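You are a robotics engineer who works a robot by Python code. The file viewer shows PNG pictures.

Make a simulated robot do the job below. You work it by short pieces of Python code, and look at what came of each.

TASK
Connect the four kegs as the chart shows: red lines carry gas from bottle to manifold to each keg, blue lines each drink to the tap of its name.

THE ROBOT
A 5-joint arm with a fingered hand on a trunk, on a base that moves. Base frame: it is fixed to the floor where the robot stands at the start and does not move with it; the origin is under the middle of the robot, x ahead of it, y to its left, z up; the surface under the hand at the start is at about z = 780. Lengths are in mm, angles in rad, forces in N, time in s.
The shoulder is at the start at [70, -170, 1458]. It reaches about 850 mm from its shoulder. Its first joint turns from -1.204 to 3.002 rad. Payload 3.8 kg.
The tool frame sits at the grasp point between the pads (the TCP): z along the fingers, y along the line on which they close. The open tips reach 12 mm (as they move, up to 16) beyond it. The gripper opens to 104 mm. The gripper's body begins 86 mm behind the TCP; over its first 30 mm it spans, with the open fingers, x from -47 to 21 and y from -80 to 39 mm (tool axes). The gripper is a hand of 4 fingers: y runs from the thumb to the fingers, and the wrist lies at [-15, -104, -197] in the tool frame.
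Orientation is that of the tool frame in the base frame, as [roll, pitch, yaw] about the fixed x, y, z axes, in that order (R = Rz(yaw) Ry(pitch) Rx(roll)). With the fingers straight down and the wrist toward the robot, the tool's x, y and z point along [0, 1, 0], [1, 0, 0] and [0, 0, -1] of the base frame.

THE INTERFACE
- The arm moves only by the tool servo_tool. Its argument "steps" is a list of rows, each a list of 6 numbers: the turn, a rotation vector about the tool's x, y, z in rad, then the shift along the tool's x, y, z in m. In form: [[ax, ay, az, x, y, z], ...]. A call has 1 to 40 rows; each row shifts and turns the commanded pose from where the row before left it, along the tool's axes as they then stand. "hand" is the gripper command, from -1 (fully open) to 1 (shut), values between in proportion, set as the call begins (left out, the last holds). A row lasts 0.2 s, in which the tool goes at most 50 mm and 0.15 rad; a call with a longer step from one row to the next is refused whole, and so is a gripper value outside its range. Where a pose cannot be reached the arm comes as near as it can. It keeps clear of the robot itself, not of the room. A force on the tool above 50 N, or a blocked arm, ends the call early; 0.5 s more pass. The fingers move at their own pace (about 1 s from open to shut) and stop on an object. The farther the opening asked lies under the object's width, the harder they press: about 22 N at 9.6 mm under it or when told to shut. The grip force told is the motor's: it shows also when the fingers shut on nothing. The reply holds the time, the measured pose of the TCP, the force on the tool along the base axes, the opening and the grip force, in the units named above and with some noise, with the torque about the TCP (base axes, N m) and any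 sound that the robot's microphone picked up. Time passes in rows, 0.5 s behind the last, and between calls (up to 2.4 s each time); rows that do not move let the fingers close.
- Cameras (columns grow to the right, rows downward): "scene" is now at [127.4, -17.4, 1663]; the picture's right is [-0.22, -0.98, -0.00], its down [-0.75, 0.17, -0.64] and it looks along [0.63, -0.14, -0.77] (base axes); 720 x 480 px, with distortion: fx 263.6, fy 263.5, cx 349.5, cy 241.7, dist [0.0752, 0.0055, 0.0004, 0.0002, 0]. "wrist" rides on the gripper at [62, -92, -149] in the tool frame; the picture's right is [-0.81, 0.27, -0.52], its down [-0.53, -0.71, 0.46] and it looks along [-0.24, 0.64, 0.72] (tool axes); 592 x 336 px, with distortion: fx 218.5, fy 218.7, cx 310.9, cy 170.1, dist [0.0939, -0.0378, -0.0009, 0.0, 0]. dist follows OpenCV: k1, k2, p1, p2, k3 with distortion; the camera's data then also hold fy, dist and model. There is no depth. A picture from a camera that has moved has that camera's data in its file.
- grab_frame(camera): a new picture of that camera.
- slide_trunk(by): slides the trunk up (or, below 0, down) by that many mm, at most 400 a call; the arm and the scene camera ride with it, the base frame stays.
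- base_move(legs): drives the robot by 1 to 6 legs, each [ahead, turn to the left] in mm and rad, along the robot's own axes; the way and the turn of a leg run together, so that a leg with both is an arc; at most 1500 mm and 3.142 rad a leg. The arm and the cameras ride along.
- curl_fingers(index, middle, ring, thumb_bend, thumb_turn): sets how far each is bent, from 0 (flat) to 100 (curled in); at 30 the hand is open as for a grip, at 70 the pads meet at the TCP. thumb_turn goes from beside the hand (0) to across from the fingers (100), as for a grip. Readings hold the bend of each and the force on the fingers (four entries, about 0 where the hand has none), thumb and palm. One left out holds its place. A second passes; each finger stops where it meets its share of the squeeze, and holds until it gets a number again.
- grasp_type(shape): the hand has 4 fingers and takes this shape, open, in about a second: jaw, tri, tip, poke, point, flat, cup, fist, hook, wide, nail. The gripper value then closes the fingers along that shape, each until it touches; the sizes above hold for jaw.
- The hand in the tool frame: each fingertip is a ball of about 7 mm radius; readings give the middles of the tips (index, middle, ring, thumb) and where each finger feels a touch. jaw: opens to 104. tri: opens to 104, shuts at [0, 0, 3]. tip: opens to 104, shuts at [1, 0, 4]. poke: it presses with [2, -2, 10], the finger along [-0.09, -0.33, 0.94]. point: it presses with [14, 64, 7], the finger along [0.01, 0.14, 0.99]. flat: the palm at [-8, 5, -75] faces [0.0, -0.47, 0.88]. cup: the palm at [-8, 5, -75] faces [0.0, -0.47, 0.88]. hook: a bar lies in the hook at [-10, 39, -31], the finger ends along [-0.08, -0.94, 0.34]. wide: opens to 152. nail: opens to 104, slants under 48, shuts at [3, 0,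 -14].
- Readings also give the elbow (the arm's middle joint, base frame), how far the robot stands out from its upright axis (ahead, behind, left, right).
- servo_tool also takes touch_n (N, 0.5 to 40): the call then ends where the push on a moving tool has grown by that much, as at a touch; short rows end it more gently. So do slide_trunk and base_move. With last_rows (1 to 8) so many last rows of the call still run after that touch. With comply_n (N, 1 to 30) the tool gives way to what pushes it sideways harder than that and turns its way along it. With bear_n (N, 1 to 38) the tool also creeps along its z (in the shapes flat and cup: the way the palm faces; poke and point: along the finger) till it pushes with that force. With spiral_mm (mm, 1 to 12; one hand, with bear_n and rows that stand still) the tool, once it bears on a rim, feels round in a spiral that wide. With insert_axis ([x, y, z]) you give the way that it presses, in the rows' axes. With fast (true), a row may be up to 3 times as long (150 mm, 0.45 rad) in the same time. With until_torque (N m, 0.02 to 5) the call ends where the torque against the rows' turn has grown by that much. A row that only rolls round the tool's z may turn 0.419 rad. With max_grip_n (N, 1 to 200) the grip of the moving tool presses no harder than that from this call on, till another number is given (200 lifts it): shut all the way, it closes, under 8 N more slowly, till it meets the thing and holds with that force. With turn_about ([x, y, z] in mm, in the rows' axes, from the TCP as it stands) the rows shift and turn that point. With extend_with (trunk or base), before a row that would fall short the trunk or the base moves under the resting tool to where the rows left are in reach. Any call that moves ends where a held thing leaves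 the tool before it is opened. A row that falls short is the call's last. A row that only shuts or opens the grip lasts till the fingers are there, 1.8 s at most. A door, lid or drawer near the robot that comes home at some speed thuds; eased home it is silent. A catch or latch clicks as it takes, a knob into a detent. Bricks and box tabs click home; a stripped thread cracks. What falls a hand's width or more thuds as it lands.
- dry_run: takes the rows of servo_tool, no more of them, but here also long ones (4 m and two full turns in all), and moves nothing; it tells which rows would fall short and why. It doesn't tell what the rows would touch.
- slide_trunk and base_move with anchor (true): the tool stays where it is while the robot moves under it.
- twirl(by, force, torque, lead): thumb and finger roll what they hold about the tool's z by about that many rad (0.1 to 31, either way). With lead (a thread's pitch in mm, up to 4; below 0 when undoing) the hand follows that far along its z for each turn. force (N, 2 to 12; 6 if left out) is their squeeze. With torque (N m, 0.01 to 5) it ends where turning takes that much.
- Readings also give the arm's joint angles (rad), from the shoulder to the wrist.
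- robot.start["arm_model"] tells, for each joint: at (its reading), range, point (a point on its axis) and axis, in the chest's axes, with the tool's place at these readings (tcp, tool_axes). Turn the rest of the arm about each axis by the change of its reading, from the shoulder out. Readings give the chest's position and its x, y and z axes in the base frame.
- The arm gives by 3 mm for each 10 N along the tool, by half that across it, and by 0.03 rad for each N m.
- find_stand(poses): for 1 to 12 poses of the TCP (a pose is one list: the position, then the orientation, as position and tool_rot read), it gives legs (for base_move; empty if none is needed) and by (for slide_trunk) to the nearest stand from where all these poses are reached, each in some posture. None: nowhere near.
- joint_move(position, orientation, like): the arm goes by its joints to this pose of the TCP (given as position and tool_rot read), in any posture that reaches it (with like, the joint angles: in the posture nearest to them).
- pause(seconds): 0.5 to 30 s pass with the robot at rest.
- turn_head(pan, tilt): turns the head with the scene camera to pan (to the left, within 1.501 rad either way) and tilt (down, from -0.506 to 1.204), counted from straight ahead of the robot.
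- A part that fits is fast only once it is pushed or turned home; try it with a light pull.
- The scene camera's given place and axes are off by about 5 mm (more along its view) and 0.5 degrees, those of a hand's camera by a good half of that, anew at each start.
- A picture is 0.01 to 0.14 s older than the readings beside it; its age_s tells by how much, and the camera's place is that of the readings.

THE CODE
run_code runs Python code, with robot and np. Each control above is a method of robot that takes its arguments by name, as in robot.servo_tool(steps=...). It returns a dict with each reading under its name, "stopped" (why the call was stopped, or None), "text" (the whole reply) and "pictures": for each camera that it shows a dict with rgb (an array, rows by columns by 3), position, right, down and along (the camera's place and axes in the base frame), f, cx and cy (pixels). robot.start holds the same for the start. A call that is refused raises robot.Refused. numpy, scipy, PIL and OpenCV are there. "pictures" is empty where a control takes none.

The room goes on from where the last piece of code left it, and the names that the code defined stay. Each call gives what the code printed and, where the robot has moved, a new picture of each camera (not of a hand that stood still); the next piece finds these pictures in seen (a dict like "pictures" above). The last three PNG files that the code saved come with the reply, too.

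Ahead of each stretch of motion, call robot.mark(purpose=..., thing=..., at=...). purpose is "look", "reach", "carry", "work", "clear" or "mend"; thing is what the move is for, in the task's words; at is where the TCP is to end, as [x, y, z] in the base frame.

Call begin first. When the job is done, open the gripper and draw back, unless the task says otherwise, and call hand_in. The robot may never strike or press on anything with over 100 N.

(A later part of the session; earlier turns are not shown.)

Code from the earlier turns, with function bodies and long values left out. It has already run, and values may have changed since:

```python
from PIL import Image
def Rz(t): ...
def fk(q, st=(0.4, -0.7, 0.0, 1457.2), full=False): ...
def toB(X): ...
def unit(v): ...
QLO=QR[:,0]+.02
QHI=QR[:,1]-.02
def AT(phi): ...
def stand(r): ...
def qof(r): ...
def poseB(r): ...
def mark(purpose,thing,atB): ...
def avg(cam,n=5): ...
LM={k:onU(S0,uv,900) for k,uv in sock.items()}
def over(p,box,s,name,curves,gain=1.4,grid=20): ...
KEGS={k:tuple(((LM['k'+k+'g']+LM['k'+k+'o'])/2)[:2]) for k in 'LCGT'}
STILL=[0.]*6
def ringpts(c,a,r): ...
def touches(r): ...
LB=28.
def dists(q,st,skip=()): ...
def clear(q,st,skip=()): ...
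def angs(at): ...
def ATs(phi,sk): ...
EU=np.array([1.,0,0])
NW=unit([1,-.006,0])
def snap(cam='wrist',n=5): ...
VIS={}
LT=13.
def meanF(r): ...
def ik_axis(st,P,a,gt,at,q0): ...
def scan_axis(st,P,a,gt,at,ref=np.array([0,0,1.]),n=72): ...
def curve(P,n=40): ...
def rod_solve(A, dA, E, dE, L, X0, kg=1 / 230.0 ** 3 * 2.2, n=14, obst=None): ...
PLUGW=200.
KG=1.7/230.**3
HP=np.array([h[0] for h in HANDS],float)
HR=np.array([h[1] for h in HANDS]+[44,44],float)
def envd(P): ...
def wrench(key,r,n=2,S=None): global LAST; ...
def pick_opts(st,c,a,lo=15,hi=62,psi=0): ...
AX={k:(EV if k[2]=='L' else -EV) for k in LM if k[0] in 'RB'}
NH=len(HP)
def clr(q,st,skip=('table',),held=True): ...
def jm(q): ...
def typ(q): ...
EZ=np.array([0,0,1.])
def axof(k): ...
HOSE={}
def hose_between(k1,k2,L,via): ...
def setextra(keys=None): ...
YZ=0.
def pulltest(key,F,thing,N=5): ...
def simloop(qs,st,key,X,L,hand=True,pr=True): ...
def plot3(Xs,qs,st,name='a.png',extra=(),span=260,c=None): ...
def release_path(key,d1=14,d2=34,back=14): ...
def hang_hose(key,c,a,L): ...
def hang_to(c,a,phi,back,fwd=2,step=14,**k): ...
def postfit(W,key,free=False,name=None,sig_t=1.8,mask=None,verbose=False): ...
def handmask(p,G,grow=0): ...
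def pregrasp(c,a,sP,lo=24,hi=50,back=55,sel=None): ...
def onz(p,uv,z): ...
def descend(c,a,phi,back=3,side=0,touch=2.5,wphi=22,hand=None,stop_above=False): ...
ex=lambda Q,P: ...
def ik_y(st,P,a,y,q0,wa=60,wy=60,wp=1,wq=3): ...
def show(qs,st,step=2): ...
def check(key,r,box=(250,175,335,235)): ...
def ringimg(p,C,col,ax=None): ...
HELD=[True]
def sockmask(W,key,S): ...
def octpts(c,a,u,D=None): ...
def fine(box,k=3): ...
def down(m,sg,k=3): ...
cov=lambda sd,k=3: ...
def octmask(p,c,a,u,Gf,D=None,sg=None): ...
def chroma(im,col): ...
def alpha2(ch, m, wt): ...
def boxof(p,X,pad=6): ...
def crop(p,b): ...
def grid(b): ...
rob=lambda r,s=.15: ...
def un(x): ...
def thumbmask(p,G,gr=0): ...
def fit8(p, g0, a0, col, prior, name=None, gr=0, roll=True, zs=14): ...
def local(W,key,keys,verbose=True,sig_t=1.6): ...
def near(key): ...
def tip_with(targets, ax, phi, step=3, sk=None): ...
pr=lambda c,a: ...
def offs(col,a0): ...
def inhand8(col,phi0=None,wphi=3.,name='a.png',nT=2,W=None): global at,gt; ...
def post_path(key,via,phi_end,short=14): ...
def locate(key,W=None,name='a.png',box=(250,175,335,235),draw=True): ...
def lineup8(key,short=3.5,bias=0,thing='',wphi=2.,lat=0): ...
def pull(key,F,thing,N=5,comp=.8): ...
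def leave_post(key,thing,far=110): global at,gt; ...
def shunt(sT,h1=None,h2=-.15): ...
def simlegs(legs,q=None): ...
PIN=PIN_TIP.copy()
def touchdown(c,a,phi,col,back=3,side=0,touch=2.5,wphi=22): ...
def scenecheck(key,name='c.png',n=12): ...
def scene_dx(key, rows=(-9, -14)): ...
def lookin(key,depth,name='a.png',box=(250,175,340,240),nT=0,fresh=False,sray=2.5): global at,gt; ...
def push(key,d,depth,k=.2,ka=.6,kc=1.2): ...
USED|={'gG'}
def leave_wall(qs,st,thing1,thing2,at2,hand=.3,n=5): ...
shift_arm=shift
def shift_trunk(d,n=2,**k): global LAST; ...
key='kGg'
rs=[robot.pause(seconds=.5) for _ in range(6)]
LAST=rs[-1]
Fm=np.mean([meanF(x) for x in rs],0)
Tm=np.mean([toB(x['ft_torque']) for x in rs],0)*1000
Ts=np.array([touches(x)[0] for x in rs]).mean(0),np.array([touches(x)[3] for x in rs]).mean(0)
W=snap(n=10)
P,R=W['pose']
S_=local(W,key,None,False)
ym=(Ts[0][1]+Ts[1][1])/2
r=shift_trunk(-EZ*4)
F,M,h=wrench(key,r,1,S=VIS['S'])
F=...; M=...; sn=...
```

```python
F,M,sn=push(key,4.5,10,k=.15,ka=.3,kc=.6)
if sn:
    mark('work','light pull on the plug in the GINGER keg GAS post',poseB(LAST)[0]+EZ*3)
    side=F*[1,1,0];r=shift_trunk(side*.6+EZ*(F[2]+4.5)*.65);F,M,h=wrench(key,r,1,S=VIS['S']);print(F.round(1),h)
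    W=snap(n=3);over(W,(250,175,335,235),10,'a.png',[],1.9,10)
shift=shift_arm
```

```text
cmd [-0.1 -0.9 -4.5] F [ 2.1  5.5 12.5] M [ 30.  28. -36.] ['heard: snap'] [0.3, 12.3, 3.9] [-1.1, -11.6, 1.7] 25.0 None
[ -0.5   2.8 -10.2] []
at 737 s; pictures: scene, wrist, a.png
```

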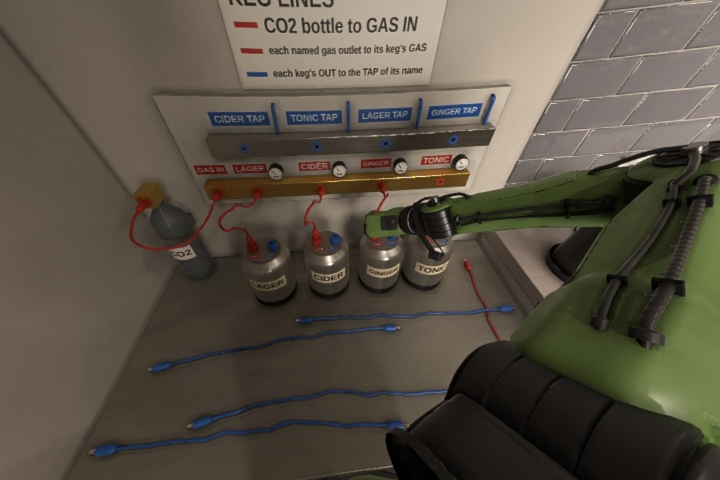

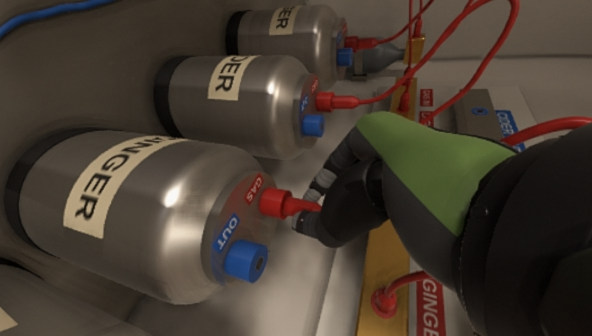

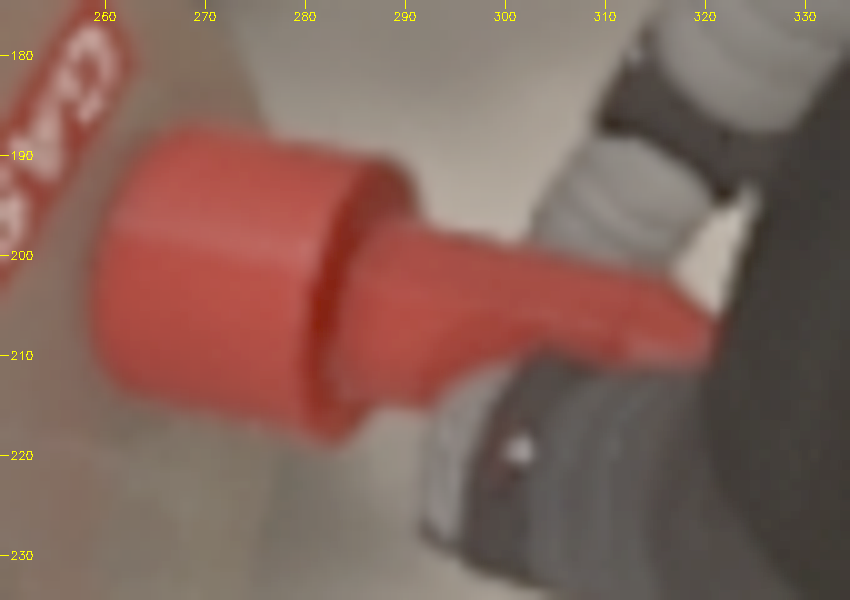

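```python
print(KG,PLUGW);print(np.c_[np.arange(9,9+NH),HP[:NH].round() if len(HP)==NH else HP[:NH],HR[:NH]])
HOSE['R3']=HOSE['R2']+[0,-338,0];HOSE['R3'][-2:,0]+=11;setextra(['R5','R2','R1','R3'])
def opts(s,key,phi,depth=15,seeds=None):
    ax=axof(key);a_=AT(phi);P=LM[key]-ax*(27-depth);out=[]
    for q0 in seeds:
        q,e=ik_axis(s,P,ax,PIN+a_*2.5,a_,np.array(q0,float))
        if e<.3 and not any(np.abs(q-o).max()<.02 for o in out): out.append(q)
    return out
SB=[[-.7,1.9,1.4,.4,-1.6],[-.3,1.6,1.7,.2,-1.5],[-.9,2.1,1.2,.6,-1.6]];SP=[[0,.4,1.9,-.7,-.8],[-.3,.8,1.7,-.1,-.4]]
for ph in (8,14,20,26):
    for s,key in (((165,-200,.5,1430),'tL'),((165,-200,.65,1480),'tL')):
        print(ph,key,s,[(q.round(2),clr(q,s),fk(q,s)[1][:,1].round(2)) for q in opts(s,key,ph,seeds=SB)])
    for s,key in (((165,-200,.5,1400),'kCo'),((165,-100,.3,1400),'kCo')):
        print(ph,key,s,[(q.round(2),clr(q,s),fk(q,s)[1][:,1].round(2)) for q in opts(s,key,ph,seeds=SP)])
```

```text
1.397221993917975e-07 200.0
[[   9.  -15. -104. -197.   44.]
 [  10.  -15.  -78. -162.   42.]
 [  11.  -13.  -52. -128.   36.]
 [  12.  -12.  -28.  -98.   34.]
 [  13.  -26.   -5.  -80.   22.]
 [  14.    2.   -5.  -80.   22.]
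 [  15.  -30.   22.  -58.   16.]
 [  16.    6.   22.  -58.   16.]
 [  17.  -12.   22.  -58.   16.]
 [  18.    6.   32.  -30.   11.]
 [  19.  -11.   32.  -30.   11.]
 [  20.  -30.   20.  -30.   14.]
 [  21.    0.  -45.  -62.   17.]
 [  22.    0.  -34.  -30.   11.]
 [  23.   62.  -92. -149.   22.]
 [  24.   30.  -92. -160.   12.]
 [  25.    0.   14.    3.    8.]
 [  26.    0.  -16.    3.   11.]
 [  27.   22.   -2.   14.    9.]]
8 tL (165, -200, 0.5, 1430) [(array([-1.  ,  2.27,  1.04,  0.93, -1.74]), (5, 'tapbar', 16), array([-0.  , -0.49, -0.87]))]
8 tL (165, -200, 0.65, 1480) [(array([-1.02,  2.  ,  1.01,  0.91, -1.85]), (5, 'tapbar', 16), array([-0.  , -0.41, -0.91]))]
8 kCo (165, -200, 0.5, 1400) [(array([-0.08,  0.3 ,  1.66, -0.12, -1.18]), (9, 'kegC', 18), array([ 0.16,  0.99, -0.  ]))]
8 kCo (165, -100, 0.3, 1400) [(array([-0.01,  0.21,  1.62, -0.15, -1.27]), (3, 'kegC', 18), array([0.36, 0.93, 0.  ]))]
14 tL (165, -200, 0.5, 1430) [(array([-0.93,  2.21,  1.16,  0.78, -1.71]), (10, 'tapbar', 18), array([-0.  , -0.43, -0.9 ]))]
14 tL (165, -200, 0.65, 1480) [(array([-0.93,  1.92,  1.11,  0.79, -1.83]), (10, 'tapbar', 18), array([-0.  , -0.33, -0.94]))]
14 kCo (165, -200, 0.5, 1400) [(array([-0.06,  0.3 ,  1.72, -0.28, -1.11]), (10, 'kegC', 18), array([0.2 , 0.98, 0.  ]))]
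14 kCo (165, -100, 0.3, 1400) [(array([ 0.  ,  0.21,  1.67, -0.3 , -1.2 ]), (3, 'x2', 19), array([0.39, 0.92, 0.  ]))]
20 tL (165, -200, 0.5, 1430) [(array([-0.87,  2.14,  1.27,  0.65, -1.67]), (13, 'tapbar', 18), array([-0.  , -0.37, -0.93]))]
20 tL (165, -200, 0.65, 1480) [(array([-0.85,  1.82,  1.19,  0.69, -1.81]), (13, 'tapbar', 18), array([-0.  , -0.24, -0.97]))]
20 kCo (165, -200, 0.5, 1400) [(array([-0.03,  0.3 ,  1.76, -0.44, -1.05]), (8, 'x2', 19), array([0.25, 0.97, 0.  ]))]
20 kCo (165, -100, 0.3, 1400) [(array([ 0.03,  0.21,  1.72, -0.46, -1.14]), (1, 'x2', 15), array([0.43, 0.9 , 0.  ]))]
26 tL (165, -200, 0.5, 1430) [(array([-0.81,  2.08,  1.36,  0.52, -1.63]), (17, 'tapbar', 18), array([-0.  , -0.31, -0.95]))]
26 tL (165, -200, 0.65, 1480) [(array([-0.76,  1.72,  1.26,  0.6 , -1.79]), (17, 'tapbar', 18), array([-0.  , -0.14, -0.99]))]
26 kCo (165, -200, 0.5, 1400) [(array([ 0.  ,  0.29,  1.79, -0.6 , -0.98]), (4, 'x2', 19), array([0.3 , 0.95, 0.  ]))]
26 kCo (165, -100, 0.3, 1400) [(array([ 0.06,  0.21,  1.74, -0.6 , -1.06]), (-3, 'x2', 15), array([0.47, 0.88, 0.  ]))]
at 737 s; pictures: none, as the robot has not moved
```

```python
import time
print('PIN',PIN,'STILL',STILL,'USED',USED,'HELD',HELD)
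print('SB',SB,'SP',SP)
print(stand(LAST),qof(LAST))
print({k:np.round(v,1).tolist() for k,v in LM.items()})
print({k:np.round(v,2).tolist() for k,v in AX.items()})
```

```text
PIN [ 0.3 -0.5  3.3] STILL [0.0, 0.0, 0.0, 0.0, 0.0, 0.0] USED {'kLg', 'gL', 'gC', 'gG', 'kCg', 'gasin', 'bot'} HELD [True]
SB [[-0.7, 1.9, 1.4, 0.4, -1.6], [-0.3, 1.6, 1.7, 0.2, -1.5], [-0.9, 2.1, 1.2, 0.6, -1.6]] SP [[0, 0.4, 1.9, -0.7, -0.8], [-0.3, 0.8, 1.7, -0.1, -0.4]]
(np.float64(170.1521910740956), np.float64(-197.23719698039832), np.float64(0.5040894281643873), np.float64(1288.3)) [-0.559  1.707  1.946 -0.173  0.445]
{'bot': [881.3, 257.5, 1090.9], 'gasin': [920.7, 102.1, 1082.7], 'gL': [920.3, 3.2, 1082.7], 'gC': [919.0, -167.2, 1082.7], 'gG': [918.1, -337.7, 1082.7], 'gT': [917.0, -507.5, 1082.7], 'tC': [920.1, 2.5, 1202.6], 'tT': [918.9, -167.6, 1202.6], 'tL': [917.5, -337.6, 1202.7], 'tG': [916.6, -507.5, 1202.6], 'kLg': [812.0, 25.6, 990.5], 'kLo': [811.9, -26.3, 990.6], 'kCg': [821.9, -143.7, 990.4], 'kCo': [821.0, -196.0, 990.5], 'kGg': [823.6, -309.0, 990.5], 'kGo': [823.2, -361.0, 990.5], 'kTg': [820.4, -455.8, 990.5], 'kTo': [819.8, -507.3, 990.5], 'R1L': [406.2, 240.5, 788.3], 'R1R': [404.6, -133.0, 788.1], 'B1L': [456.1, 294.7, 788.0], 'B1R': [419.0, -299.0, 789.0], 'B2L': [473.4, 123.3, 788.0], 'B2R': [470.0, -469.8, 788.4], 'R2L': [527.0, 94.1, 788.0], 'R2R': [525.0, -272.0, 789.0], 'R3L': [591.2, -109.3, 788.0], 'R3R': [579.6, -481.8, 788.0], 'B3L': [605.9, 256.1, 788.0], 'B3R': [636.1, -336.5, 788.0], 'B4L': [689.0, -97.1, 788.0], 'B4R': [668.4, -692.4, 788.2], 'R4f': [837.6, -648.9, 788.4], 'R4n': [466.3, -612.2, 788.2]}
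{'R1L': [0.0, 1.0, 0.0], 'R1R': [-0.0, -1.0, -0.0], 'B1L': [0.07, 1.0, -0.0], 'B1R': [-0.0, -1.0, -0.0], 'B2L': [-0.13, 0.99, -0.0], 'B2R': [-0.0, -1.0, -0.0], 'R2L': [0.0, 1.0, 0.0], 'R2R': [-0.0, -1.0, -0.0], 'R3L': [-0.1, 1.0, -0.0], 'R3R': [-0.1, -0.99, -0.0], 'B3L': [-0.14, 0.99, -0.0], 'B3R': [-0.01, -1.0, -0.0], 'B4L': [0.02, 1.0, -0.0], 'B4R': [-0.0, -1.0, -0.0], 'R4f': [1.0, 0.0, 0.0], 'R4n': [-1.0, -0.0, -0.0]}
at 737 s; pictures: none, as the robot has not moved
```

```python
p=avg('scene',4);Image.fromarray(np.clip(p['rgb'],0,255).astype(np.uint8)).resize((1440,960),Image.LANCZOS).save('a.png')
p=avg('wrist',4);Image.fromarray(np.clip(p['rgb'],0,255).astype(np.uint8)).resize((1184,672),Image.LANCZOS).save('b.png')
```

```text
at 737 s; pictures: a.png, b.png
```

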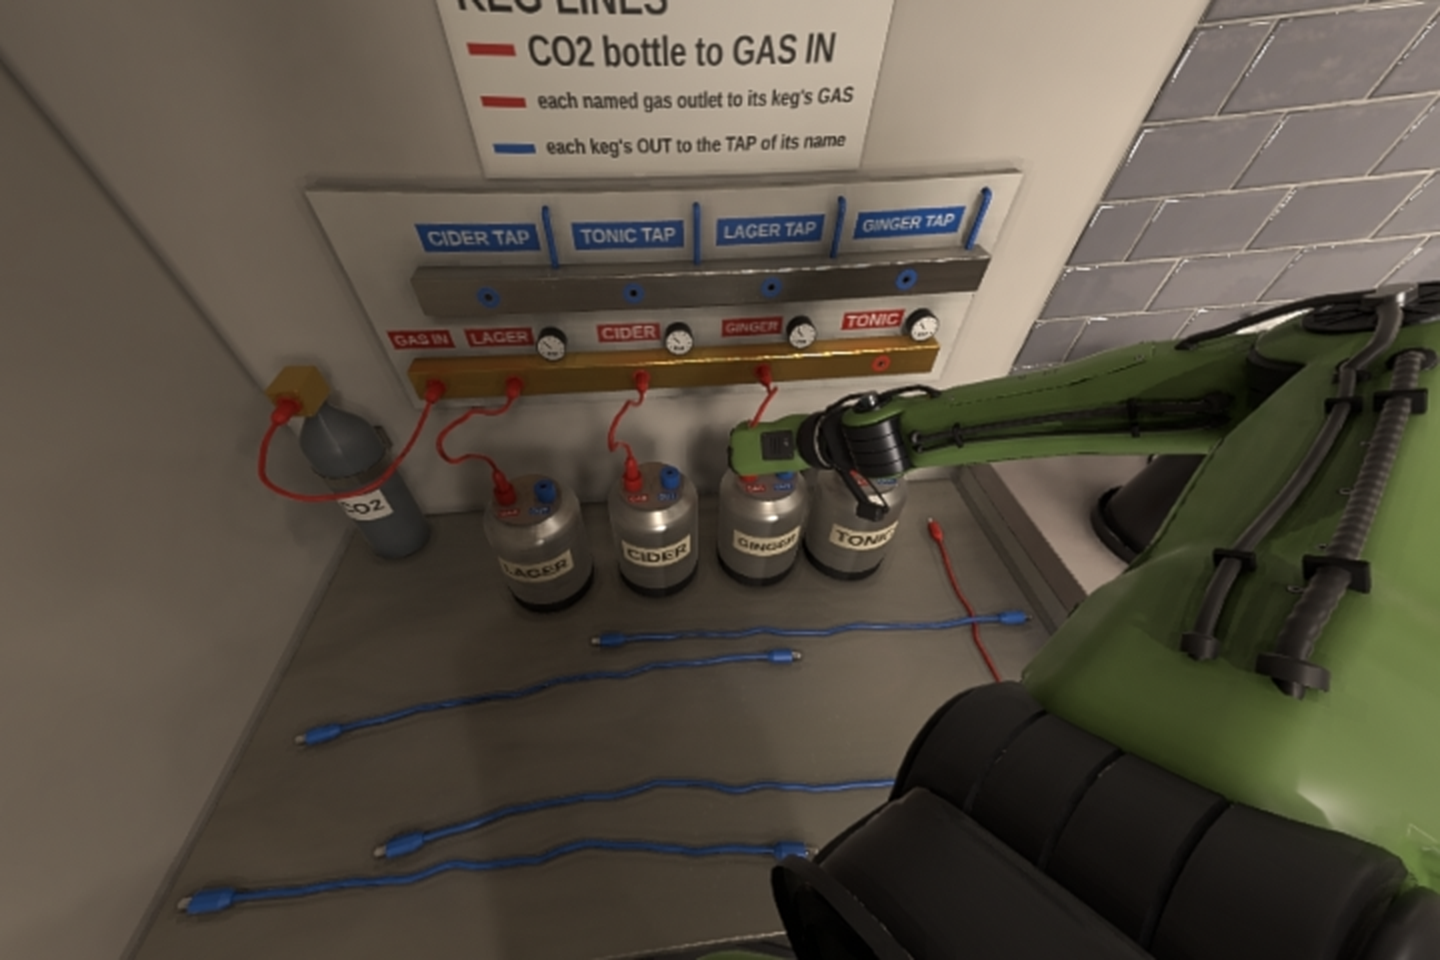

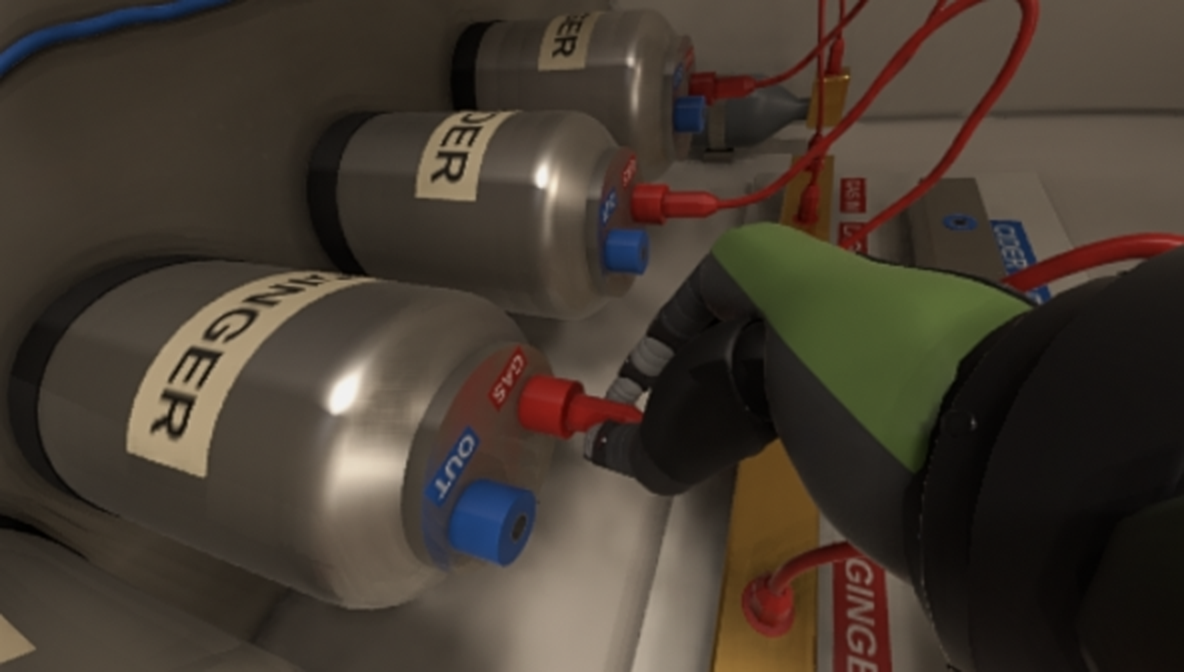

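```python
print(LAST['text'])
print(QLO,QHI,YZ,KEGS)
t0=time.time();o=pick_opts((165,-200,.5,1300),np.array([550,-300,788.]),np.array([0,-1.,0]),0,50);print(time.time()-t0,o)
import os;print(os.cpu_count())
print(HP.round().tolist(),HR,NH)
```

```text
time_s: 737.0
position: [777.1, -411.6, 1013.6]
tool_rot: [-3.078, 0.864, 3.044]
ft_force: [0.3, 2.4, -9.4]
mean force: [-0.12, 2.79, -10.22]
ft_torque: [0.03, -0.02, 0.0]
grip_width: 9.3
gripper_force: 22.1
shape: tip
bend: [65.0, 100.0, 100.0, 67.0, 100.0]
finger forces: [21.9, 0.1, 0.0, 0.1, 19.6, 0.0]
fingertips: [[1.2, 13.5, 4.2], [-8.3, -1.7, -58.9], [-24.6, -4.4, -64.5], [3.4, -11.6, 3.2]]
touch: [[2.1, 8.3, 4.3], -, -, [2.3, -5.7, 3.1]]
joint angles: [-0.559, 1.707, 0.0, 1.946, 0.0, -0.173, 0.445]
elbow: [435.1, -643.0, 1312.6]
trunk travel left (down, up): [-740.0, 200.0]
robot x, y, heading: [141.7, -216.7, 0.376]
stands out: [539.0, 272.0, 309.0, 574.0]
chest position: [143.8, -217.2, 1288.3]
chest axes: [[0.9297, 0.3682, -0.0013], [-0.3682, 0.9297, 0.0008], [0.0015, -0.0003, 1.0]]
head pan, tilt: [-0.6, 0.799]
[-1.132 -0.381  0.055 -1.987 -2.982] [2.947 2.546 2.493 1.987 2.982] 0.0 {'L': (np.float64(811.0645342282035), np.float64(0.49051849214994725)), 'C': (np.float64(820.6654309919622), np.float64(-168.45704713997236)), 'G': (np.float64(822.8445697323982), np.float64(-333.8247369376502)), 'T': (np.float64(820.7579928846862), np.float64(-480.4798507009776))}
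0.010180950164794922 []
2
[[-15.0, -104.0, -197.0], [-15.0, -78.0, -162.0], [-13.0, -52.0, -128.0], [-12.0, -28.0, -98.0], [-26.0, -5.0, -80.0], [2.0, -5.0, -80.0], [-30.0, 22.0, -58.0], [6.0, 22.0, -58.0], [-12.0, 22.0, -58.0], [6.0, 32.0, -30.0], [-11.0, 32.0, -30.0], [-30.0, 20.0, -30.0], [0.0, -45.0, -62.0], [0.0, -34.0, -30.0], [62.0, -92.0, -149.0], [30.0, -92.0, -160.0], [0.0, 14.0, 3.0], [0.0, -16.0, 3.0], [22.0, -2.0, 14.0]] [44. 42. 36. 34. 22. 22. 16. 16. 16. 11. 11. 14. 17. 11. 22. 12.  8. 11.  9. 44. 44.] 19
at 737 s; pictures: none, as the robot has not moved
```

```python
def pmap(c,a,V0s=(-40,-200,-360),hs=np.arange(-.4,1.31,.15),zs=(1180,1280,1380,1470),lo=2,hi=50):
    out=[]
    for V0 in V0s:
        for h in hs:
            for z in zs:
                s=(167,V0,h,z)
                for ph,q in pick_opts(s,np.array(c,float),np.array(a,float),lo,hi):
                    if jm(q)<.05: continue
                    c1=clr(q,s)
                    if c1[0]<12: continue
                    out.append((ph,s,q,c1))
    return out
t0=time.time()
for yaw in (-90,-115,-140,-165,180,150,120,90,60,0):
    a=np.array([np.cos(np.radians(yaw)),np.sin(np.radians(yaw)),0]);line=f'{yaw:5d} '
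    for c in [(520,-450),(600,-450),(670,-450),(600,-200),(670,-200)]:
        o=pmap((*c,788),a,V0s=(-40,-200,-360),hs=np.arange(-.4,1.31,.2),zs=(1200,1330,1460))
        ph=[x[0] for x in o];line+=f' {c}:'+(f'{min(ph):.0f}-{max(ph):.0f}({len(ph)})' if ph else '-')
    print(line,round(time.time()-t0))
```

```text
-90  (520, -450):7-35(4) (600, -450):7-7(1) (670, -450):- (600, -200):- (670, -200):- 4
 -115  (520, -450):- (600, -450):6-6(1) (670, -450):- (600, -200):8-8(1) (670, -200):- 7
 -140  (520, -450):- (600, -450):- (670, -450):- (600, -200):- (670, -200):- 10
 -165  (520, -450):- (600, -450):- (670, -450):- (600, -200):- (670, -200):- 13
  180  (520, -450):- (600, -450):- (670, -450):- (600, -200):22-22(1) (670, -200):- 16
  150  (520, -450):4-6(3) (600, -450):6-34(4) (670, -450):9-13(4) (600, -200):2-31(5) (670, -200):15-15(1) 20
  120  (520, -450):6-41(11) (600, -450):10-42(10) (670, -450):6-43(5) (600, -200):4-46(18) (670, -200):3-41(14) 24
   90  (520, -450):5-39(13) (600, -450):5-41(17) (670, -450):3-44(19) (600, -200):4-45(20) (670, -200):2-35(30) 28
   60  (520, -450):6-44(15) (600, -450):4-37(17) (670, -450):2-45(30) (600, -200):10-46(13) (670, -200):2-45(20) 33
    0  (520, -450):4-20(8) (600, -450):4-33(9) (670, -450):3-44(13) (600, -200):9-27(4) (670, -200):14-44(5) 36
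at 737 s; pictures: none, as the robot has not moved
```

```python
print(LB,LT,KG,PLUGW)
for k in '1234': print(k,np.linalg.norm(LM['B'+k+'L']-LM['B'+k+'R']).round())
for k in '123': print(k,np.linalg.norm(LM['R'+k+'L']-LM['R'+k+'R']).round())
def freehang(key,L,az,kg=None,n=20):
    A=LM[key]-axof(key)*33;d=np.array([np.cos(az),np.sin(az),0])
    if key[0]=='k': P=[A,A+EZ*70+d*15,A+EZ*100+d*100,A+d*200,A+d*240-EZ*150,A*[1,1,0]+d*300+EZ*790]
    else: P=[A,A-NW*80-EZ*10,A-NW*120+d*90-EZ*120,A-NW*100+d*170-EZ*300,A*[1,1,0]-NW*100+d*240+EZ*790]
    return rod_solve(A,-axof(key),None,None,L,curve(P,n+1),kg or KG,n,envd)[0]
Xs=[]
for key,az in (('tL',2.6),('kCo',2.8)):
    for kg in (1e-7,1.4e-7,2.2e-7):
        X=freehang(key,560+40,az,kg);Xs.append(X);print(key,kg,X[-2].round(),unit(X[-1]-X[-2]).round(2),X[:,2].max().round())
plot3(Xs,None,None,extra=[HOSE[k] for k in ('R2','R1','R3')],span=350,c=(700,-200,1000))
```

```text
28.0 13.0 1.397221993917975e-07 200.0
1 595.0
2 593.0
3 593.0
4 596.0
1 374.0
2 366.0
3 373.0
tL 1e-07 [ 497. -335.  807.] [-0.62  0.   -0.78] 1203.0
tL 1.4e-07 [ 496. -335.  804.] [-0.71  0.   -0.71] 1203.0
tL 2.2e-07 [ 503. -335.  800.] [-0.83  0.01 -0.56] 1203.0
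kCo 1e-07 [486. -17. 809.] [-0.42  0.22 -0.88] 1106.0
kCo 1.4e-07 [481.   8. 807.] [-0.5   0.3  -0.82] 1100.0
kCo 2.2e-07 [452.  12. 802.] [-0.68  0.38 -0.62] 1088.0
at 737 s; pictures: a.png
```

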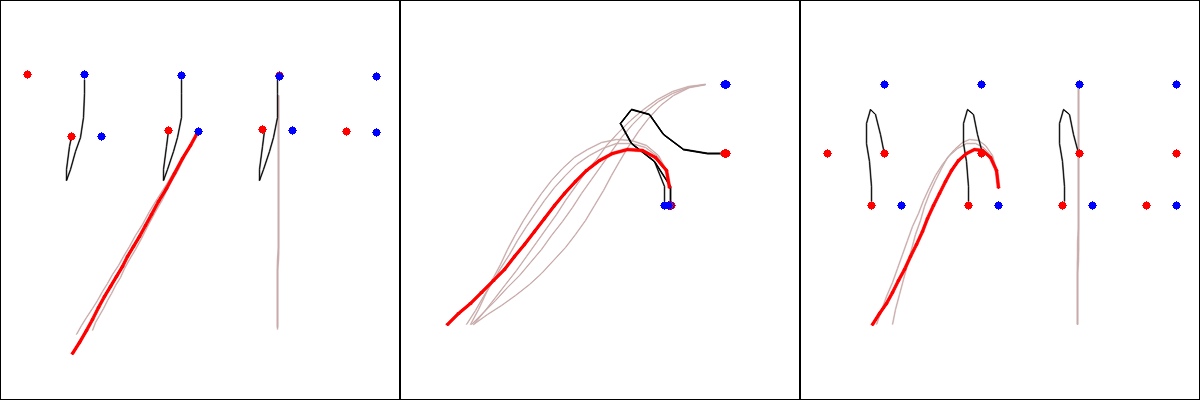

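```python
def dirv(az,sl=0): az,sl=np.radians([az,sl]);return np.array([np.cos(az)*np.cos(sl),np.sin(az)*np.cos(sl),-np.sin(sl)])
t0=time.time()
for key in ('R4n','B3R','B4R','B2R','B1R'):
    o=[]
    for U0 in ((60,120,175) if key=='R4n' else (178,)):
      for V0 in (-40,-120,-200,-280,-360,-400):
        for z in (1150,1230,1310,1390,1470):
            for h in np.arange(-.8,1.5,.06):
                s=(U0,V0,h,z)
                for ph,q in pick_opts(s,LM[key],AX[key],2,46):
                    if jm(q)>.04 and clr(q,s)[0]>8: o.append((ph,s,q,clr(q,s)))
    print(key,len(o),round(time.time()-t0))
    for lo,hi in ((0,10),(10,16),(16,24),(24,34),(34,46)):
        oo=[x for x in o if lo<=x[0]<hi]
        if oo:
            x=max(oo,key=lambda x:min(jm(x[2]),.3)*100+min(x[3][0],30)-abs(x[1][1]+200)*.02);print('   ',lo,hi,len(oo),round(x[0]),np.round(x[1],2),x[2].round(2),x[3])
    globals()['O'+key]=o
```

```text
R4n 9 21
    0 10 3 8 [ 120.   -360.      0.04 1150.  ] [-1.02  2.29  1.93  0.56  1.01] (28, 'counter', 10)
    10 16 3 14 [ 175.   -400.      0.04 1150.  ] [-1.03  2.3   2.12  0.4   1.05] (24, 'counter', 26)
    16 24 3 17 [ 175.   -360.     -0.02 1150.  ] [-1.06  2.36  1.98  0.6   1.06] (20, 'counter', 26)
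B3R 0 27
B4R 0 31
B2R 44 38
    0 10 6 9 [ 178.   -400.      0.28 1470.  ] [ 0.11 -0.08  1.   -1.77 -2.76] (38, 'self', 2)
    10 16 5 12 [ 178.   -360.      0.28 1470.  ] [ 0.09 -0.03  1.01 -1.78 -2.75] (51, 'self', 2)
    16 24 6 22 [ 178.   -280.      0.34 1470.  ] [ 0.05  0.09  0.97 -1.78 -2.66] (71, 'self', 0)
    24 34 15 32 [ 178.  -200.     0.4 1470. ] [ 0.01  0.22  0.9  -1.72 -2.62] (89, 'self', 0)
    34 46 12 41 [ 178.   -200.      0.52 1470.  ] [ 0.    0.24  0.79 -1.7  -2.48] (92, 'self', 0)
B1R 33 43
    0 10 3 9 [ 178.   -200.      0.28 1470.  ] [-0.08 -0.06  1.21 -1.8  -2.78] (31, 'self', 4)
    10 16 3 13 [ 178.   -200.      0.34 1470.  ] [-0.08 -0.04  1.21 -1.81 -2.7 ] (35, 'self', 4)
    16 24 12 24 [ 178.    -40.      0.28 1470.  ] [-0.11  0.16  1.14 -1.77 -2.73] (81, 'self', 0)
    24 34 9 32 [ 178.   -40.     0.4 1470. ] [-0.14  0.18  1.08 -1.76 -2.57] (83, 'self', 0)
    34 46 6 40 [ 178.    -40.      0.52 1470.  ] [-0.14  0.19  0.98 -1.75 -2.42] (86, 'self', 0)
at 737 s; pictures: none, as the robot has not moved
```

```python
def slant_opts(c,a,phs=(15,28),V0s=(-60,-220,-380),hs=(-.2,.2,.6,1.),zs=(1050,1200,1350,1470),U0=170,n=24):
    out=[]
    for V0 in V0s:
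        for h in hs:
            for z in zs:
                s=(U0,V0,h,z)
                for ph in phs:
                    for q in scan_axis(s,c,a,PIN+AT(ph)*2,AT(ph),ref=EZ if abs(a[2])<.9 else EU,n=n):
                        if jm(q)<.08: continue
                        R=fk(q,s)[1];low=c[2]-abs(R[2,1])*24-8-780
                        c1=clr(q,s,())
                        if low>-1 and c1[0]>5: out.append((ph,s,q,c1,R[:,1]))
    return out
t0=time.time()
for az in (-100,-130,-160,170,140):
    line=f'{az:5d} '
    for sl in (15,30,45):
        a=dirv(az,sl);c=np.array([830,-150,0])+dirv(az)*350;c[2]=783+27*np.sin(np.radians(sl))+3
        o=slant_opts(c,a);line+=f' sl{sl} {c[:2].round()}:{len(o)} '+str(sorted(set((x[0],typ(x[2])) for x in o)))
    print(line,round(time.time()-t0))
```

```text
-100  sl15 [ 769. -495.]:0 [] sl30 [ 769. -495.]:0 [] sl45 [ 769. -495.]:0 [] 6
 -130  sl15 [ 605. -418.]:0 [] sl30 [ 605. -418.]:4 [(15, 'B+'), (28, 'A-')] sl45 [ 605. -418.]:28 [(15, 'A-'), (15, 'B+'), (28, 'A-'), (28, 'B+')] 10
 -160  sl15 [ 501. -270.]:0 [] sl30 [ 501. -270.]:7 [(15, 'A+'), (15, 'A-'), (28, 'A-')] sl45 [ 501. -270.]:22 [(15, 'A-'), (28, 'A-'), (28, 'B+')] 15
  170  sl15 [485. -89.]:1 [(15, 'A-')] sl30 [485. -89.]:12 [(15, 'A-'), (28, 'A+'), (28, 'A-')] sl45 [485. -89.]:14 [(15, 'A-'), (28, 'A+'), (28, 'A-')] 19
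  140  sl15 [562.  75.]:5 [(15, 'A+'), (15, 'A-'), (28, 'A+')] sl30 [562.  75.]:9 [(15, 'A-'), (28, 'A+'), (28, 'A-')] sl45 [562.  75.]:11 [(15, 'A-'), (28, 'A-')] 22
at 737 s; pictures: none, as the robot has not moved
```

```python
PAIR={'L':('kLo','tL'),'C':('kCo','tC'),'G':('kGo','tG'),'T':('kTo','tT')}
FIN={}
for k,(a_,b_) in PAIR.items():
    A,E=LM[a_],LM[b_];m=(A+E)/2
    FIN[k]=hose_between(a_,b_,556,[np.array([A[0]-90,A[1]*.8+E[1]*.2,1150]),np.array([680,m[1],1180]),np.array([760,A[1]*.15+E[1]*.85,1200])])
    print(k,FIN[k][[3,5,7,9,11,13,15]].round().astype(int).tolist())
    X=FIN[k][2:-2];t=np.diff(X,axis=0);l=np.linalg.norm(t,axis=1).mean();t/=np.linalg.norm(t,axis=1)[:,None]
    print('   M post',(np.cross(EZ,t[0])*2/l*2600).round(),'M tap',(np.cross(-NW,-t[-1])*2/l*2600).round())
plot3(list(FIN.values()),None,None,extra=[HOSE[k] for k in ('R2','R1','R3')]+list(FIN.values()),span=330,c=(720,-250,1050))
```

```text
L [[806, -28, 1063], [770, -52, 1129], [727, -102, 1171], [703, -174, 1192], [717, -251, 1200], [770, -309, 1202], [845, -335, 1202]]
   M post [  7. -19.   0.] M tap [-0. -1. -7.]
C [[814, -199, 1063], [770, -202, 1128], [712, -179, 1175], [677, -116, 1205], [701, -43, 1215], [769, -3, 1210], [847, 4, 1204]]
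   M post [  8. -22.   0.] M tap [ 0.  3. -3.]
G [[816, -356, 1062], [771, -339, 1125], [708, -347, 1172], [669, -403, 1207], [695, -474, 1221], [765, -508, 1214], [844, -509, 1204]]
   M post [-16. -23.   0.] M tap [0. 5. 7.]
T [[815, -504, 1063], [781, -473, 1127], [742, -417, 1166], [719, -344, 1185], [728, -266, 1193], [775, -203, 1198], [846, -171, 1202]]
   M post [-12. -18.   0.] M tap [-0. -2. 12.]
at 737 s; pictures: a.png
```

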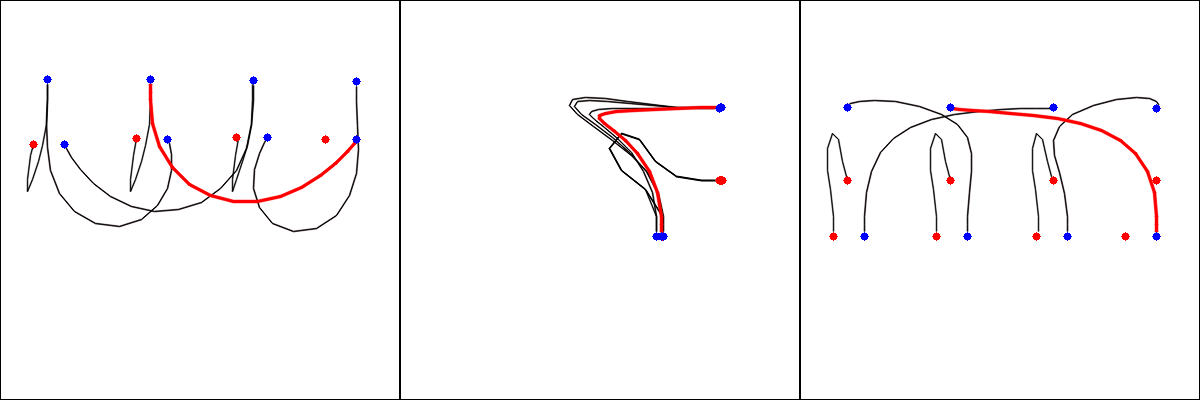

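```python
setextra(['R5','R2','R1','R3'])
def best(key,V0,phi,U0=168,hs=np.arange(-.3,1.45,.1),zs=None):
    out=[];seeds=SP if key[0]=='k' else SB
    for z in zs or ((1150,1220,1290,1360,1430) if key[0]=='k' else (1330,1400,1480)):
        for h in hs:
            s=(U0,V0,h,z)
            if np.linalg.norm(LM[key]-(np.array([U0,V0,z])+Rz(h)@[70,-170,0]))>850: continue
            for q in opts(s,key,phi,seeds=seeds[:2]):
                if jm(q)>.1: out.append((clr(q,s),s,q))
    return sorted(out,key=lambda x:-x[0][0])
t0=time.time()
for key in ('kLo','kCo','tC','tT'):
    for V0 in (-40,-120,-198):
        for phi in (14,26):
            o=best(key,V0,phi)
            print(key,V0,phi,len(o),*[(x[0],np.round(x[1][2:],1).tolist(),x[2].round(1).tolist(),fk(x[2],x[1])[1][:,1].round(2).tolist()) for x in o[:1]])
print(time.time()-t0)
```

```text
kLo -40 14 49 ((23, 'kegL', 18), [0.7, 1360.0], [-0.4, 1.0, 1.7, 0.2, -0.5], [-0.33, 0.95, 0.0])
kLo -40 26 46 ((17, 'x1', 19), [0.6, 1150.0], [-0.3, 1.8, 2.3, -0.6, 0.5], [-0.02, 1.0, 0.0])
kLo -120 14 50 ((22, 'kegL', 18), [0.8, 1360.0], [-0.3, 0.8, 1.8, -0.0, -0.6], [-0.3, 0.96, 0.0])
kLo -120 26 48 ((19, 'x1', 20), [0.8, 1220.0], [-0.4, 1.5, 2.2, -0.7, 0.2], [-0.06, 1.0, 0.0])
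kLo -198 14 50 ((22, 'kegL', 18), [0.9, 1360.0], [-0.2, 0.7, 1.8, -0.2, -0.7], [-0.28, 0.96, 0.0])
kLo -198 26 47 ((19, 'x1', 20), [0.9, 1430.0], [-0.1, 0.5, 1.7, -0.4, -0.7], [-0.06, 1.0, -0.0])
kCo -40 14 52 ((21, 'kegC', 18), [0.6, 1430.0], [-0.4, 0.9, 1.3, 0.6, -0.6], [-0.21, 0.98, -0.0])
kCo -40 26 50 ((16, 'x2', 19), [0.5, 1360.0], [-0.4, 1.1, 1.8, 0.0, -0.2], [0.0, 1.0, 0.0])
kCo -120 14 50 ((23, 'kegC', 18), [0.7, 1430.0], [-0.4, 0.9, 1.4, 0.6, -0.6], [-0.33, 0.95, -0.0])
kCo -120 26 46 ((16, 'x2', 19), [0.5, 1220.0], [-0.4, 1.5, 2.1, -0.4, 0.2], [-0.0, 1.0, 0.0])
kCo -198 14 49 ((21, 'x3', 11), [0.7, 1360.0], [-0.4, 1.0, 1.7, 0.3, -0.5], [-0.35, 0.94, 0.0])
kCo -198 26 46 ((16, 'x2', 19), [0.7, 1360.0], [-0.4, 1.0, 1.9, -0.3, -0.3], [-0.01, 1.0, 0.0])
tC -40 14 10 ((9, 'tapbar', 16), [0.8, 1400.0], [-0.6, 1.7, 1.4, 0.7, -1.7], [0.0, 0.08, -1.0])
tC -40 26 7 ((17, 'tapbar', 18), [0.7, 1330.0], [-0.4, 1.8, 1.6, 0.4, -1.4], [0.0, 0.16, -0.99])
tC -120 14 8 ((10, 'tapbar', 16), [0.9, 1400.0], [-0.5, 1.7, 1.4, 0.5, -1.7], [0.0, 0.11, -0.99])
tC -120 26 6 ((17, 'tapbar', 18), [0.8, 1330.0], [-0.5, 1.9, 1.7, 0.2, -1.4], [0.0, 0.13, -0.99])
tC -198 14 7 ((9, 'tapbar', 16), [1.0, 1400.0], [-0.6, 1.7, 1.5, 0.4, -1.6], [0.0, 0.07, -1.0])
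tC -198 26 6 ((16, 'tapbar', 18), [0.9, 1330.0], [-0.5, 2.0, 1.7, 0.1, -1.2], [0.0, 0.07, -1.0])
tT -40 14 13 ((11, 'tapbar', 16), [0.7, 1400.0], [-0.6, 1.7, 1.0, 1.1, -1.8], [0.0, 0.08, -1.0])
tT -40 26 12 ((18, 'tapbar', 18), [0.6, 1400.0], [-0.6, 1.7, 1.3, 0.7, -1.7], [0.0, 0.09, -1.0])
tT -120 14 12 ((10, 'tapbar', 16), [0.7, 1400.0], [-0.6, 1.8, 1.3, 0.8, -1.7], [0.0, 0.0, -1.0])
tT -120 26 9 ((18, 'tapbar', 18), [0.6, 1330.0], [-0.5, 1.8, 1.5, 0.6, -1.5], [0.0, 0.14, -0.99])
tT -198 14 10 ((11, 'tapbar', 16), [0.8, 1400.0], [-0.5, 1.6, 1.3, 0.7, -1.7], [0.0, 0.15, -0.99])
tT -198 26 7 ((17, 'tapbar', 23), [0.7, 1330.0], [-0.4, 1.7, 1.6, 0.4, -1.5], [0.0, 0.25, -0.97])
87.9108350276947
at 737 s; pictures: none, as the robot has not moved
```

```python
st=stand(LAST)
for z in (1200,1290,1400,1470):
    for h in np.arange(0,1.3,.05):
        s=(st[0],st[1],h,z)
        for ph,q in pick_opts(s,LM['B4L'],AX['B4L'],-2,36):
            if jm(q)>.05: print(z,round(h,2),round(ph),q.round(2),clr(q,s),clear(q,s,[k for k in dists(q,s) if k!='table']))
```

```text
1200 0.2 28 [ 0.09 -0.27  1.87 -1.21  0.34] (-14, 'self', 2) (-7, 'table', 26)
1200 0.25 27 [ 0.08 -0.21  1.9  -1.21  0.41] (4, 'self', 2) (-8, 'table', 26)
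1200 0.3 26 [ 0.08 -0.18  1.93 -1.26  0.42] (11, 'self', 2) (-3, 'table', 26)
1200 0.35 25 [ 0.06 -0.11  1.96 -1.26  0.5 ] (22, 'self', 4) (-4, 'table', 26)
1200 0.4 24 [ 0.04 -0.04  1.99 -1.27  0.58] (26, 'kegC', 19) (-5, 'table', 26)
1200 0.45 23 [ 0.02  0.04  2.02 -1.26  0.67] (23, 'kegC', 19) (-5, 'table', 26)
1200 0.5 21 [ 0.01  0.07  2.04 -1.32  0.68] (29, 'kegC', 15) (-3, 'table', 27)
1200 0.55 20 [-0.02  0.15  2.07 -1.32  0.78] (27, 'kegC', 15) (-3, 'table', 27)
1200 0.6 18 [-0.05  0.24  2.09 -1.32  0.88] (23, 'kegC', 19) (-2, 'table', 27)
1200 0.65 17 [-0.06  0.28  2.12 -1.38  0.9 ] (28, 'kegC', 15) (-4, 'table', 27)
1200 0.7 14 [-0.1   0.37  2.14 -1.37  1.01] (25, 'kegC', 15) (-3, 'table', 27)
1200 0.75 12 [-0.11  0.42  2.15 -1.45  1.04] (28, 'kegC', 15) (-5, 'table', 27)
1200 0.8 9 [-0.12  0.46  2.17 -1.52  1.06] (32, 'kegC', 15) (-7, 'table', 27)
1200 0.85 6 [-0.18  0.56  2.19 -1.5   1.19] (26, 'kegC', 15) (-4, 'table', 27)
1200 0.9 3 [-0.2   0.61  2.19 -1.57  1.22] (28, 'kegC', 15) (-6, 'table', 27)
1200 0.95 -1 [-0.22  0.66  2.2  -1.64  1.25] (28, 'kegC', 15) (-6, 'table', 27)
1200 0.95 29 [-0.65  1.06  2.19 -0.93  2.08] (32, 'kegC', 15) (-4, 'table', 26)
1200 1.0 25 [-0.73  1.18  2.22 -1.01  2.21] (32, 'kegC', 15) (-5, 'table', 26)
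1200 1.05 21 [-0.85  1.33  2.24 -1.07  2.39] (32, 'kegC', 15) (-5, 'table', 27)
1290 0.1 26 [ 0.08 -0.31  1.53 -0.9   0.24] (-24, 'self', 2) (-10, 'table', 26)
1290 0.15 26 [ 0.07 -0.3   1.57 -0.93  0.24] (-20, 'self', 2) (-3, 'table', 26)
1290 0.2 25 [ 0.06 -0.25  1.61 -0.94  0.3 ] (-7, 'self', 2) (-4, 'table', 26)
1290 0.25 25 [ 0.05 -0.19  1.64 -0.94  0.37] (4, 'self', 3) (-5, 'table', 26)
1290 0.3 24 [ 0.03 -0.14  1.67 -0.95  0.44] (18, 'self', 4) (-5, 'table', 26)
1290 0.35 24 [ 0.01 -0.09  1.7  -0.95  0.51] (27, 'kegC', 19) (-5, 'table', 26)
1290 0.4 23 [-0.01 -0.03  1.73 -0.95  0.59] (25, 'kegC', 19) (-5, 'table', 26)
1290 0.45 23 [-0.04  0.03  1.75 -0.95  0.66] (24, 'kegC', 19) (-5, 'table', 26)
1290 0.5 22 [-0.06  0.09  1.78 -0.94  0.74] (23, 'kegC', 19) (-4, 'table', 26)
1290 0.55 22 [-0.07  0.12  1.81 -1.    0.76] (30, 'kegC', 15) (-3, 'table', 27)
1290 0.6 21 [-0.11  0.18  1.83 -1.    0.84] (29, 'kegC', 15) (-3, 'table', 27)
1290 0.65 21 [-0.14  0.25  1.85 -0.99  0.93] (29, 'kegC', 15) (-3, 'table', 27)
1290 0.7 20 [-0.18  0.31  1.87 -0.99  1.03] (28, 'kegC', 15) (-2, 'table', 26)
1290 0.75 20 [-0.23  0.38  1.89 -0.98  1.13] (28, 'kegC', 15) (-2, 'table', 26)
1290 0.8 19 [-0.28  0.45  1.91 -0.97  1.23] (28, 'kegC', 15) (-2, 'table', 26)
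1290 0.85 20 [-0.33  0.51  1.92 -0.95  1.34] (29, 'kegC', 15) (-2, 'table', 26)
1290 0.9 22 [-0.39  0.58  1.94 -0.94  1.45] (31, 'kegC', 15) (-3, 'table', 26)
1290 0.9 27 [-0.46  0.62  1.9  -0.74  1.58] (31, 'kegC', 15) (-3, 'table', 26)
1290 1.15 8 [-0.63  0.86  2.   -1.15  1.83] (34, 'kegC', 15) (-9, 'table', 27)
1290 1.2 9 [-0.72  0.93  2.01 -1.13  1.97] (34, 'kegC', 15) (-9, 'table', 27)
1290 1.25 8 [-0.81  1.    2.01 -1.11  2.12] (35, 'kegC', 15) (-10, 'table', 27)
1400 0.0 23 [ 0.21 -0.33  0.95 -0.49  0.15] (-6, 'self', 1) (-7, 'table', 26)
1400 0.05 23 [ 0.19 -0.29  1.   -0.5   0.2 ] (-2, 'self', 2) (-7, 'table', 26)
1400 0.1 23 [ 0.17 -0.26  1.05 -0.51  0.25] (-5, 'self', 2) (-7, 'table', 26)
1400 0.15 23 [ 0.15 -0.22  1.09 -0.52  0.3 ] (1, 'self', 2) (-7, 'table', 26)
1400 0.2 23 [ 0.13 -0.18  1.13 -0.53  0.35] (10, 'self', 2) (-7, 'table', 26)
1400 0.25 23 [ 0.11 -0.14  1.17 -0.54  0.41] (21, 'self', 2) (-7, 'table', 26)
1400 0.3 23 [ 0.09 -0.1   1.21 -0.54  0.47] (25, 'kegC', 19) (-6, 'table', 26)
1400 0.35 22 [ 0.07 -0.06  1.24 -0.55  0.53] (25, 'kegC', 19) (-6, 'table', 26)
1400 0.4 22 [ 0.04 -0.02  1.27 -0.55  0.59] (25, 'kegC', 19) (-5, 'table', 26)
1400 0.45 23 [ 0.02  0.02  1.3  -0.55  0.66] (25, 'kegC', 19) (-4, 'table', 26)
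1400 0.5 23 [-0.01  0.06  1.33 -0.55  0.72] (25, 'kegC', 19) (-4, 'table', 26)
1400 0.55 23 [-0.04  0.11  1.36 -0.54  0.79] (26, 'kegC', 15) (-3, 'table', 26)
1400 0.6 23 [-0.07  0.15  1.38 -0.54  0.86] (27, 'kegC', 15) (-3, 'table', 26)
1400 0.65 24 [-0.11  0.19  1.4  -0.54  0.93] (28, 'kegC', 15) (-3, 'table', 26)
1400 0.7 25 [-0.14  0.24  1.42 -0.53  1.01] (29, 'kegC', 15) (-3, 'table', 26)
1400 0.75 26 [-0.19  0.29  1.41 -0.44  1.14] (26, 'kegC', 15) (-2, 'table', 26)
1400 0.8 29 [-0.23  0.34  1.43 -0.43  1.21] (29, 'kegC', 15) (-3, 'table', 26)
1400 0.85 34 [-0.28  0.38  1.41 -0.32  1.34] (30, 'kegC', 15) (-3, 'table', 26)
1470 0.15 22 [ 0.36 -0.2   0.51 -0.16  0.3 ] (28, 'self', 1) (-3, 'table', 27)
1470 0.2 22 [ 0.32 -0.17  0.6  -0.2   0.34] (29, 'self', 1) (-3, 'table', 27)
1470 0.25 22 [ 0.28 -0.14  0.68 -0.23  0.39] (31, 'kegC', 15) (-3, 'table', 27)
1470 0.3 22 [ 0.24 -0.11  0.74 -0.25  0.44] (31, 'kegC', 15) (-3, 'table', 26)
1470 0.35 22 [ 0.21 -0.05  0.77 -0.21  0.54] (24, 'kegC', 19) (-6, 'table', 26)
1470 0.4 22 [ 0.18 -0.02  0.82 -0.23  0.6 ] (24, 'kegC', 19) (-5, 'table', 26)
1470 0.45 23 [ 0.15  0.02  0.86 -0.24  0.65] (25, 'kegC', 19) (-4, 'table', 26)
1470 0.5 23 [ 0.11  0.05  0.9  -0.24  0.71] (26, 'kegC', 19) (-4, 'table', 26)
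1470 0.55 23 [ 0.08  0.09  0.94 -0.25  0.77] (27, 'kegC', 15) (-3, 'table', 26)
1470 0.6 24 [ 0.05  0.12  0.97 -0.25  0.83] (28, 'kegC', 15) (-3, 'table', 26)
1470 0.65 25 [ 0.01  0.15  1.   -0.25  0.89] (29, 'kegC', 15) (-3, 'table', 26)
1470 0.7 26 [-0.02  0.19  1.02 -0.25  0.95] (31, 'kegC', 15) (-3, 'table', 26)
1470 0.75 28 [-0.06  0.23  1.   -0.16  1.07] (27, 'kegC', 15) (-3, 'table', 26)
1470 0.8 30 [-0.09  0.27  1.02 -0.16  1.13] (30, 'kegC', 15) (-3, 'table', 26)
1470 0.85 33 [-0.13  0.3   0.99 -0.05  1.24] (29, 'kegC', 15) (-3, 'table', 26)
at 737 s; pictures: none, as the robot has not moved
```

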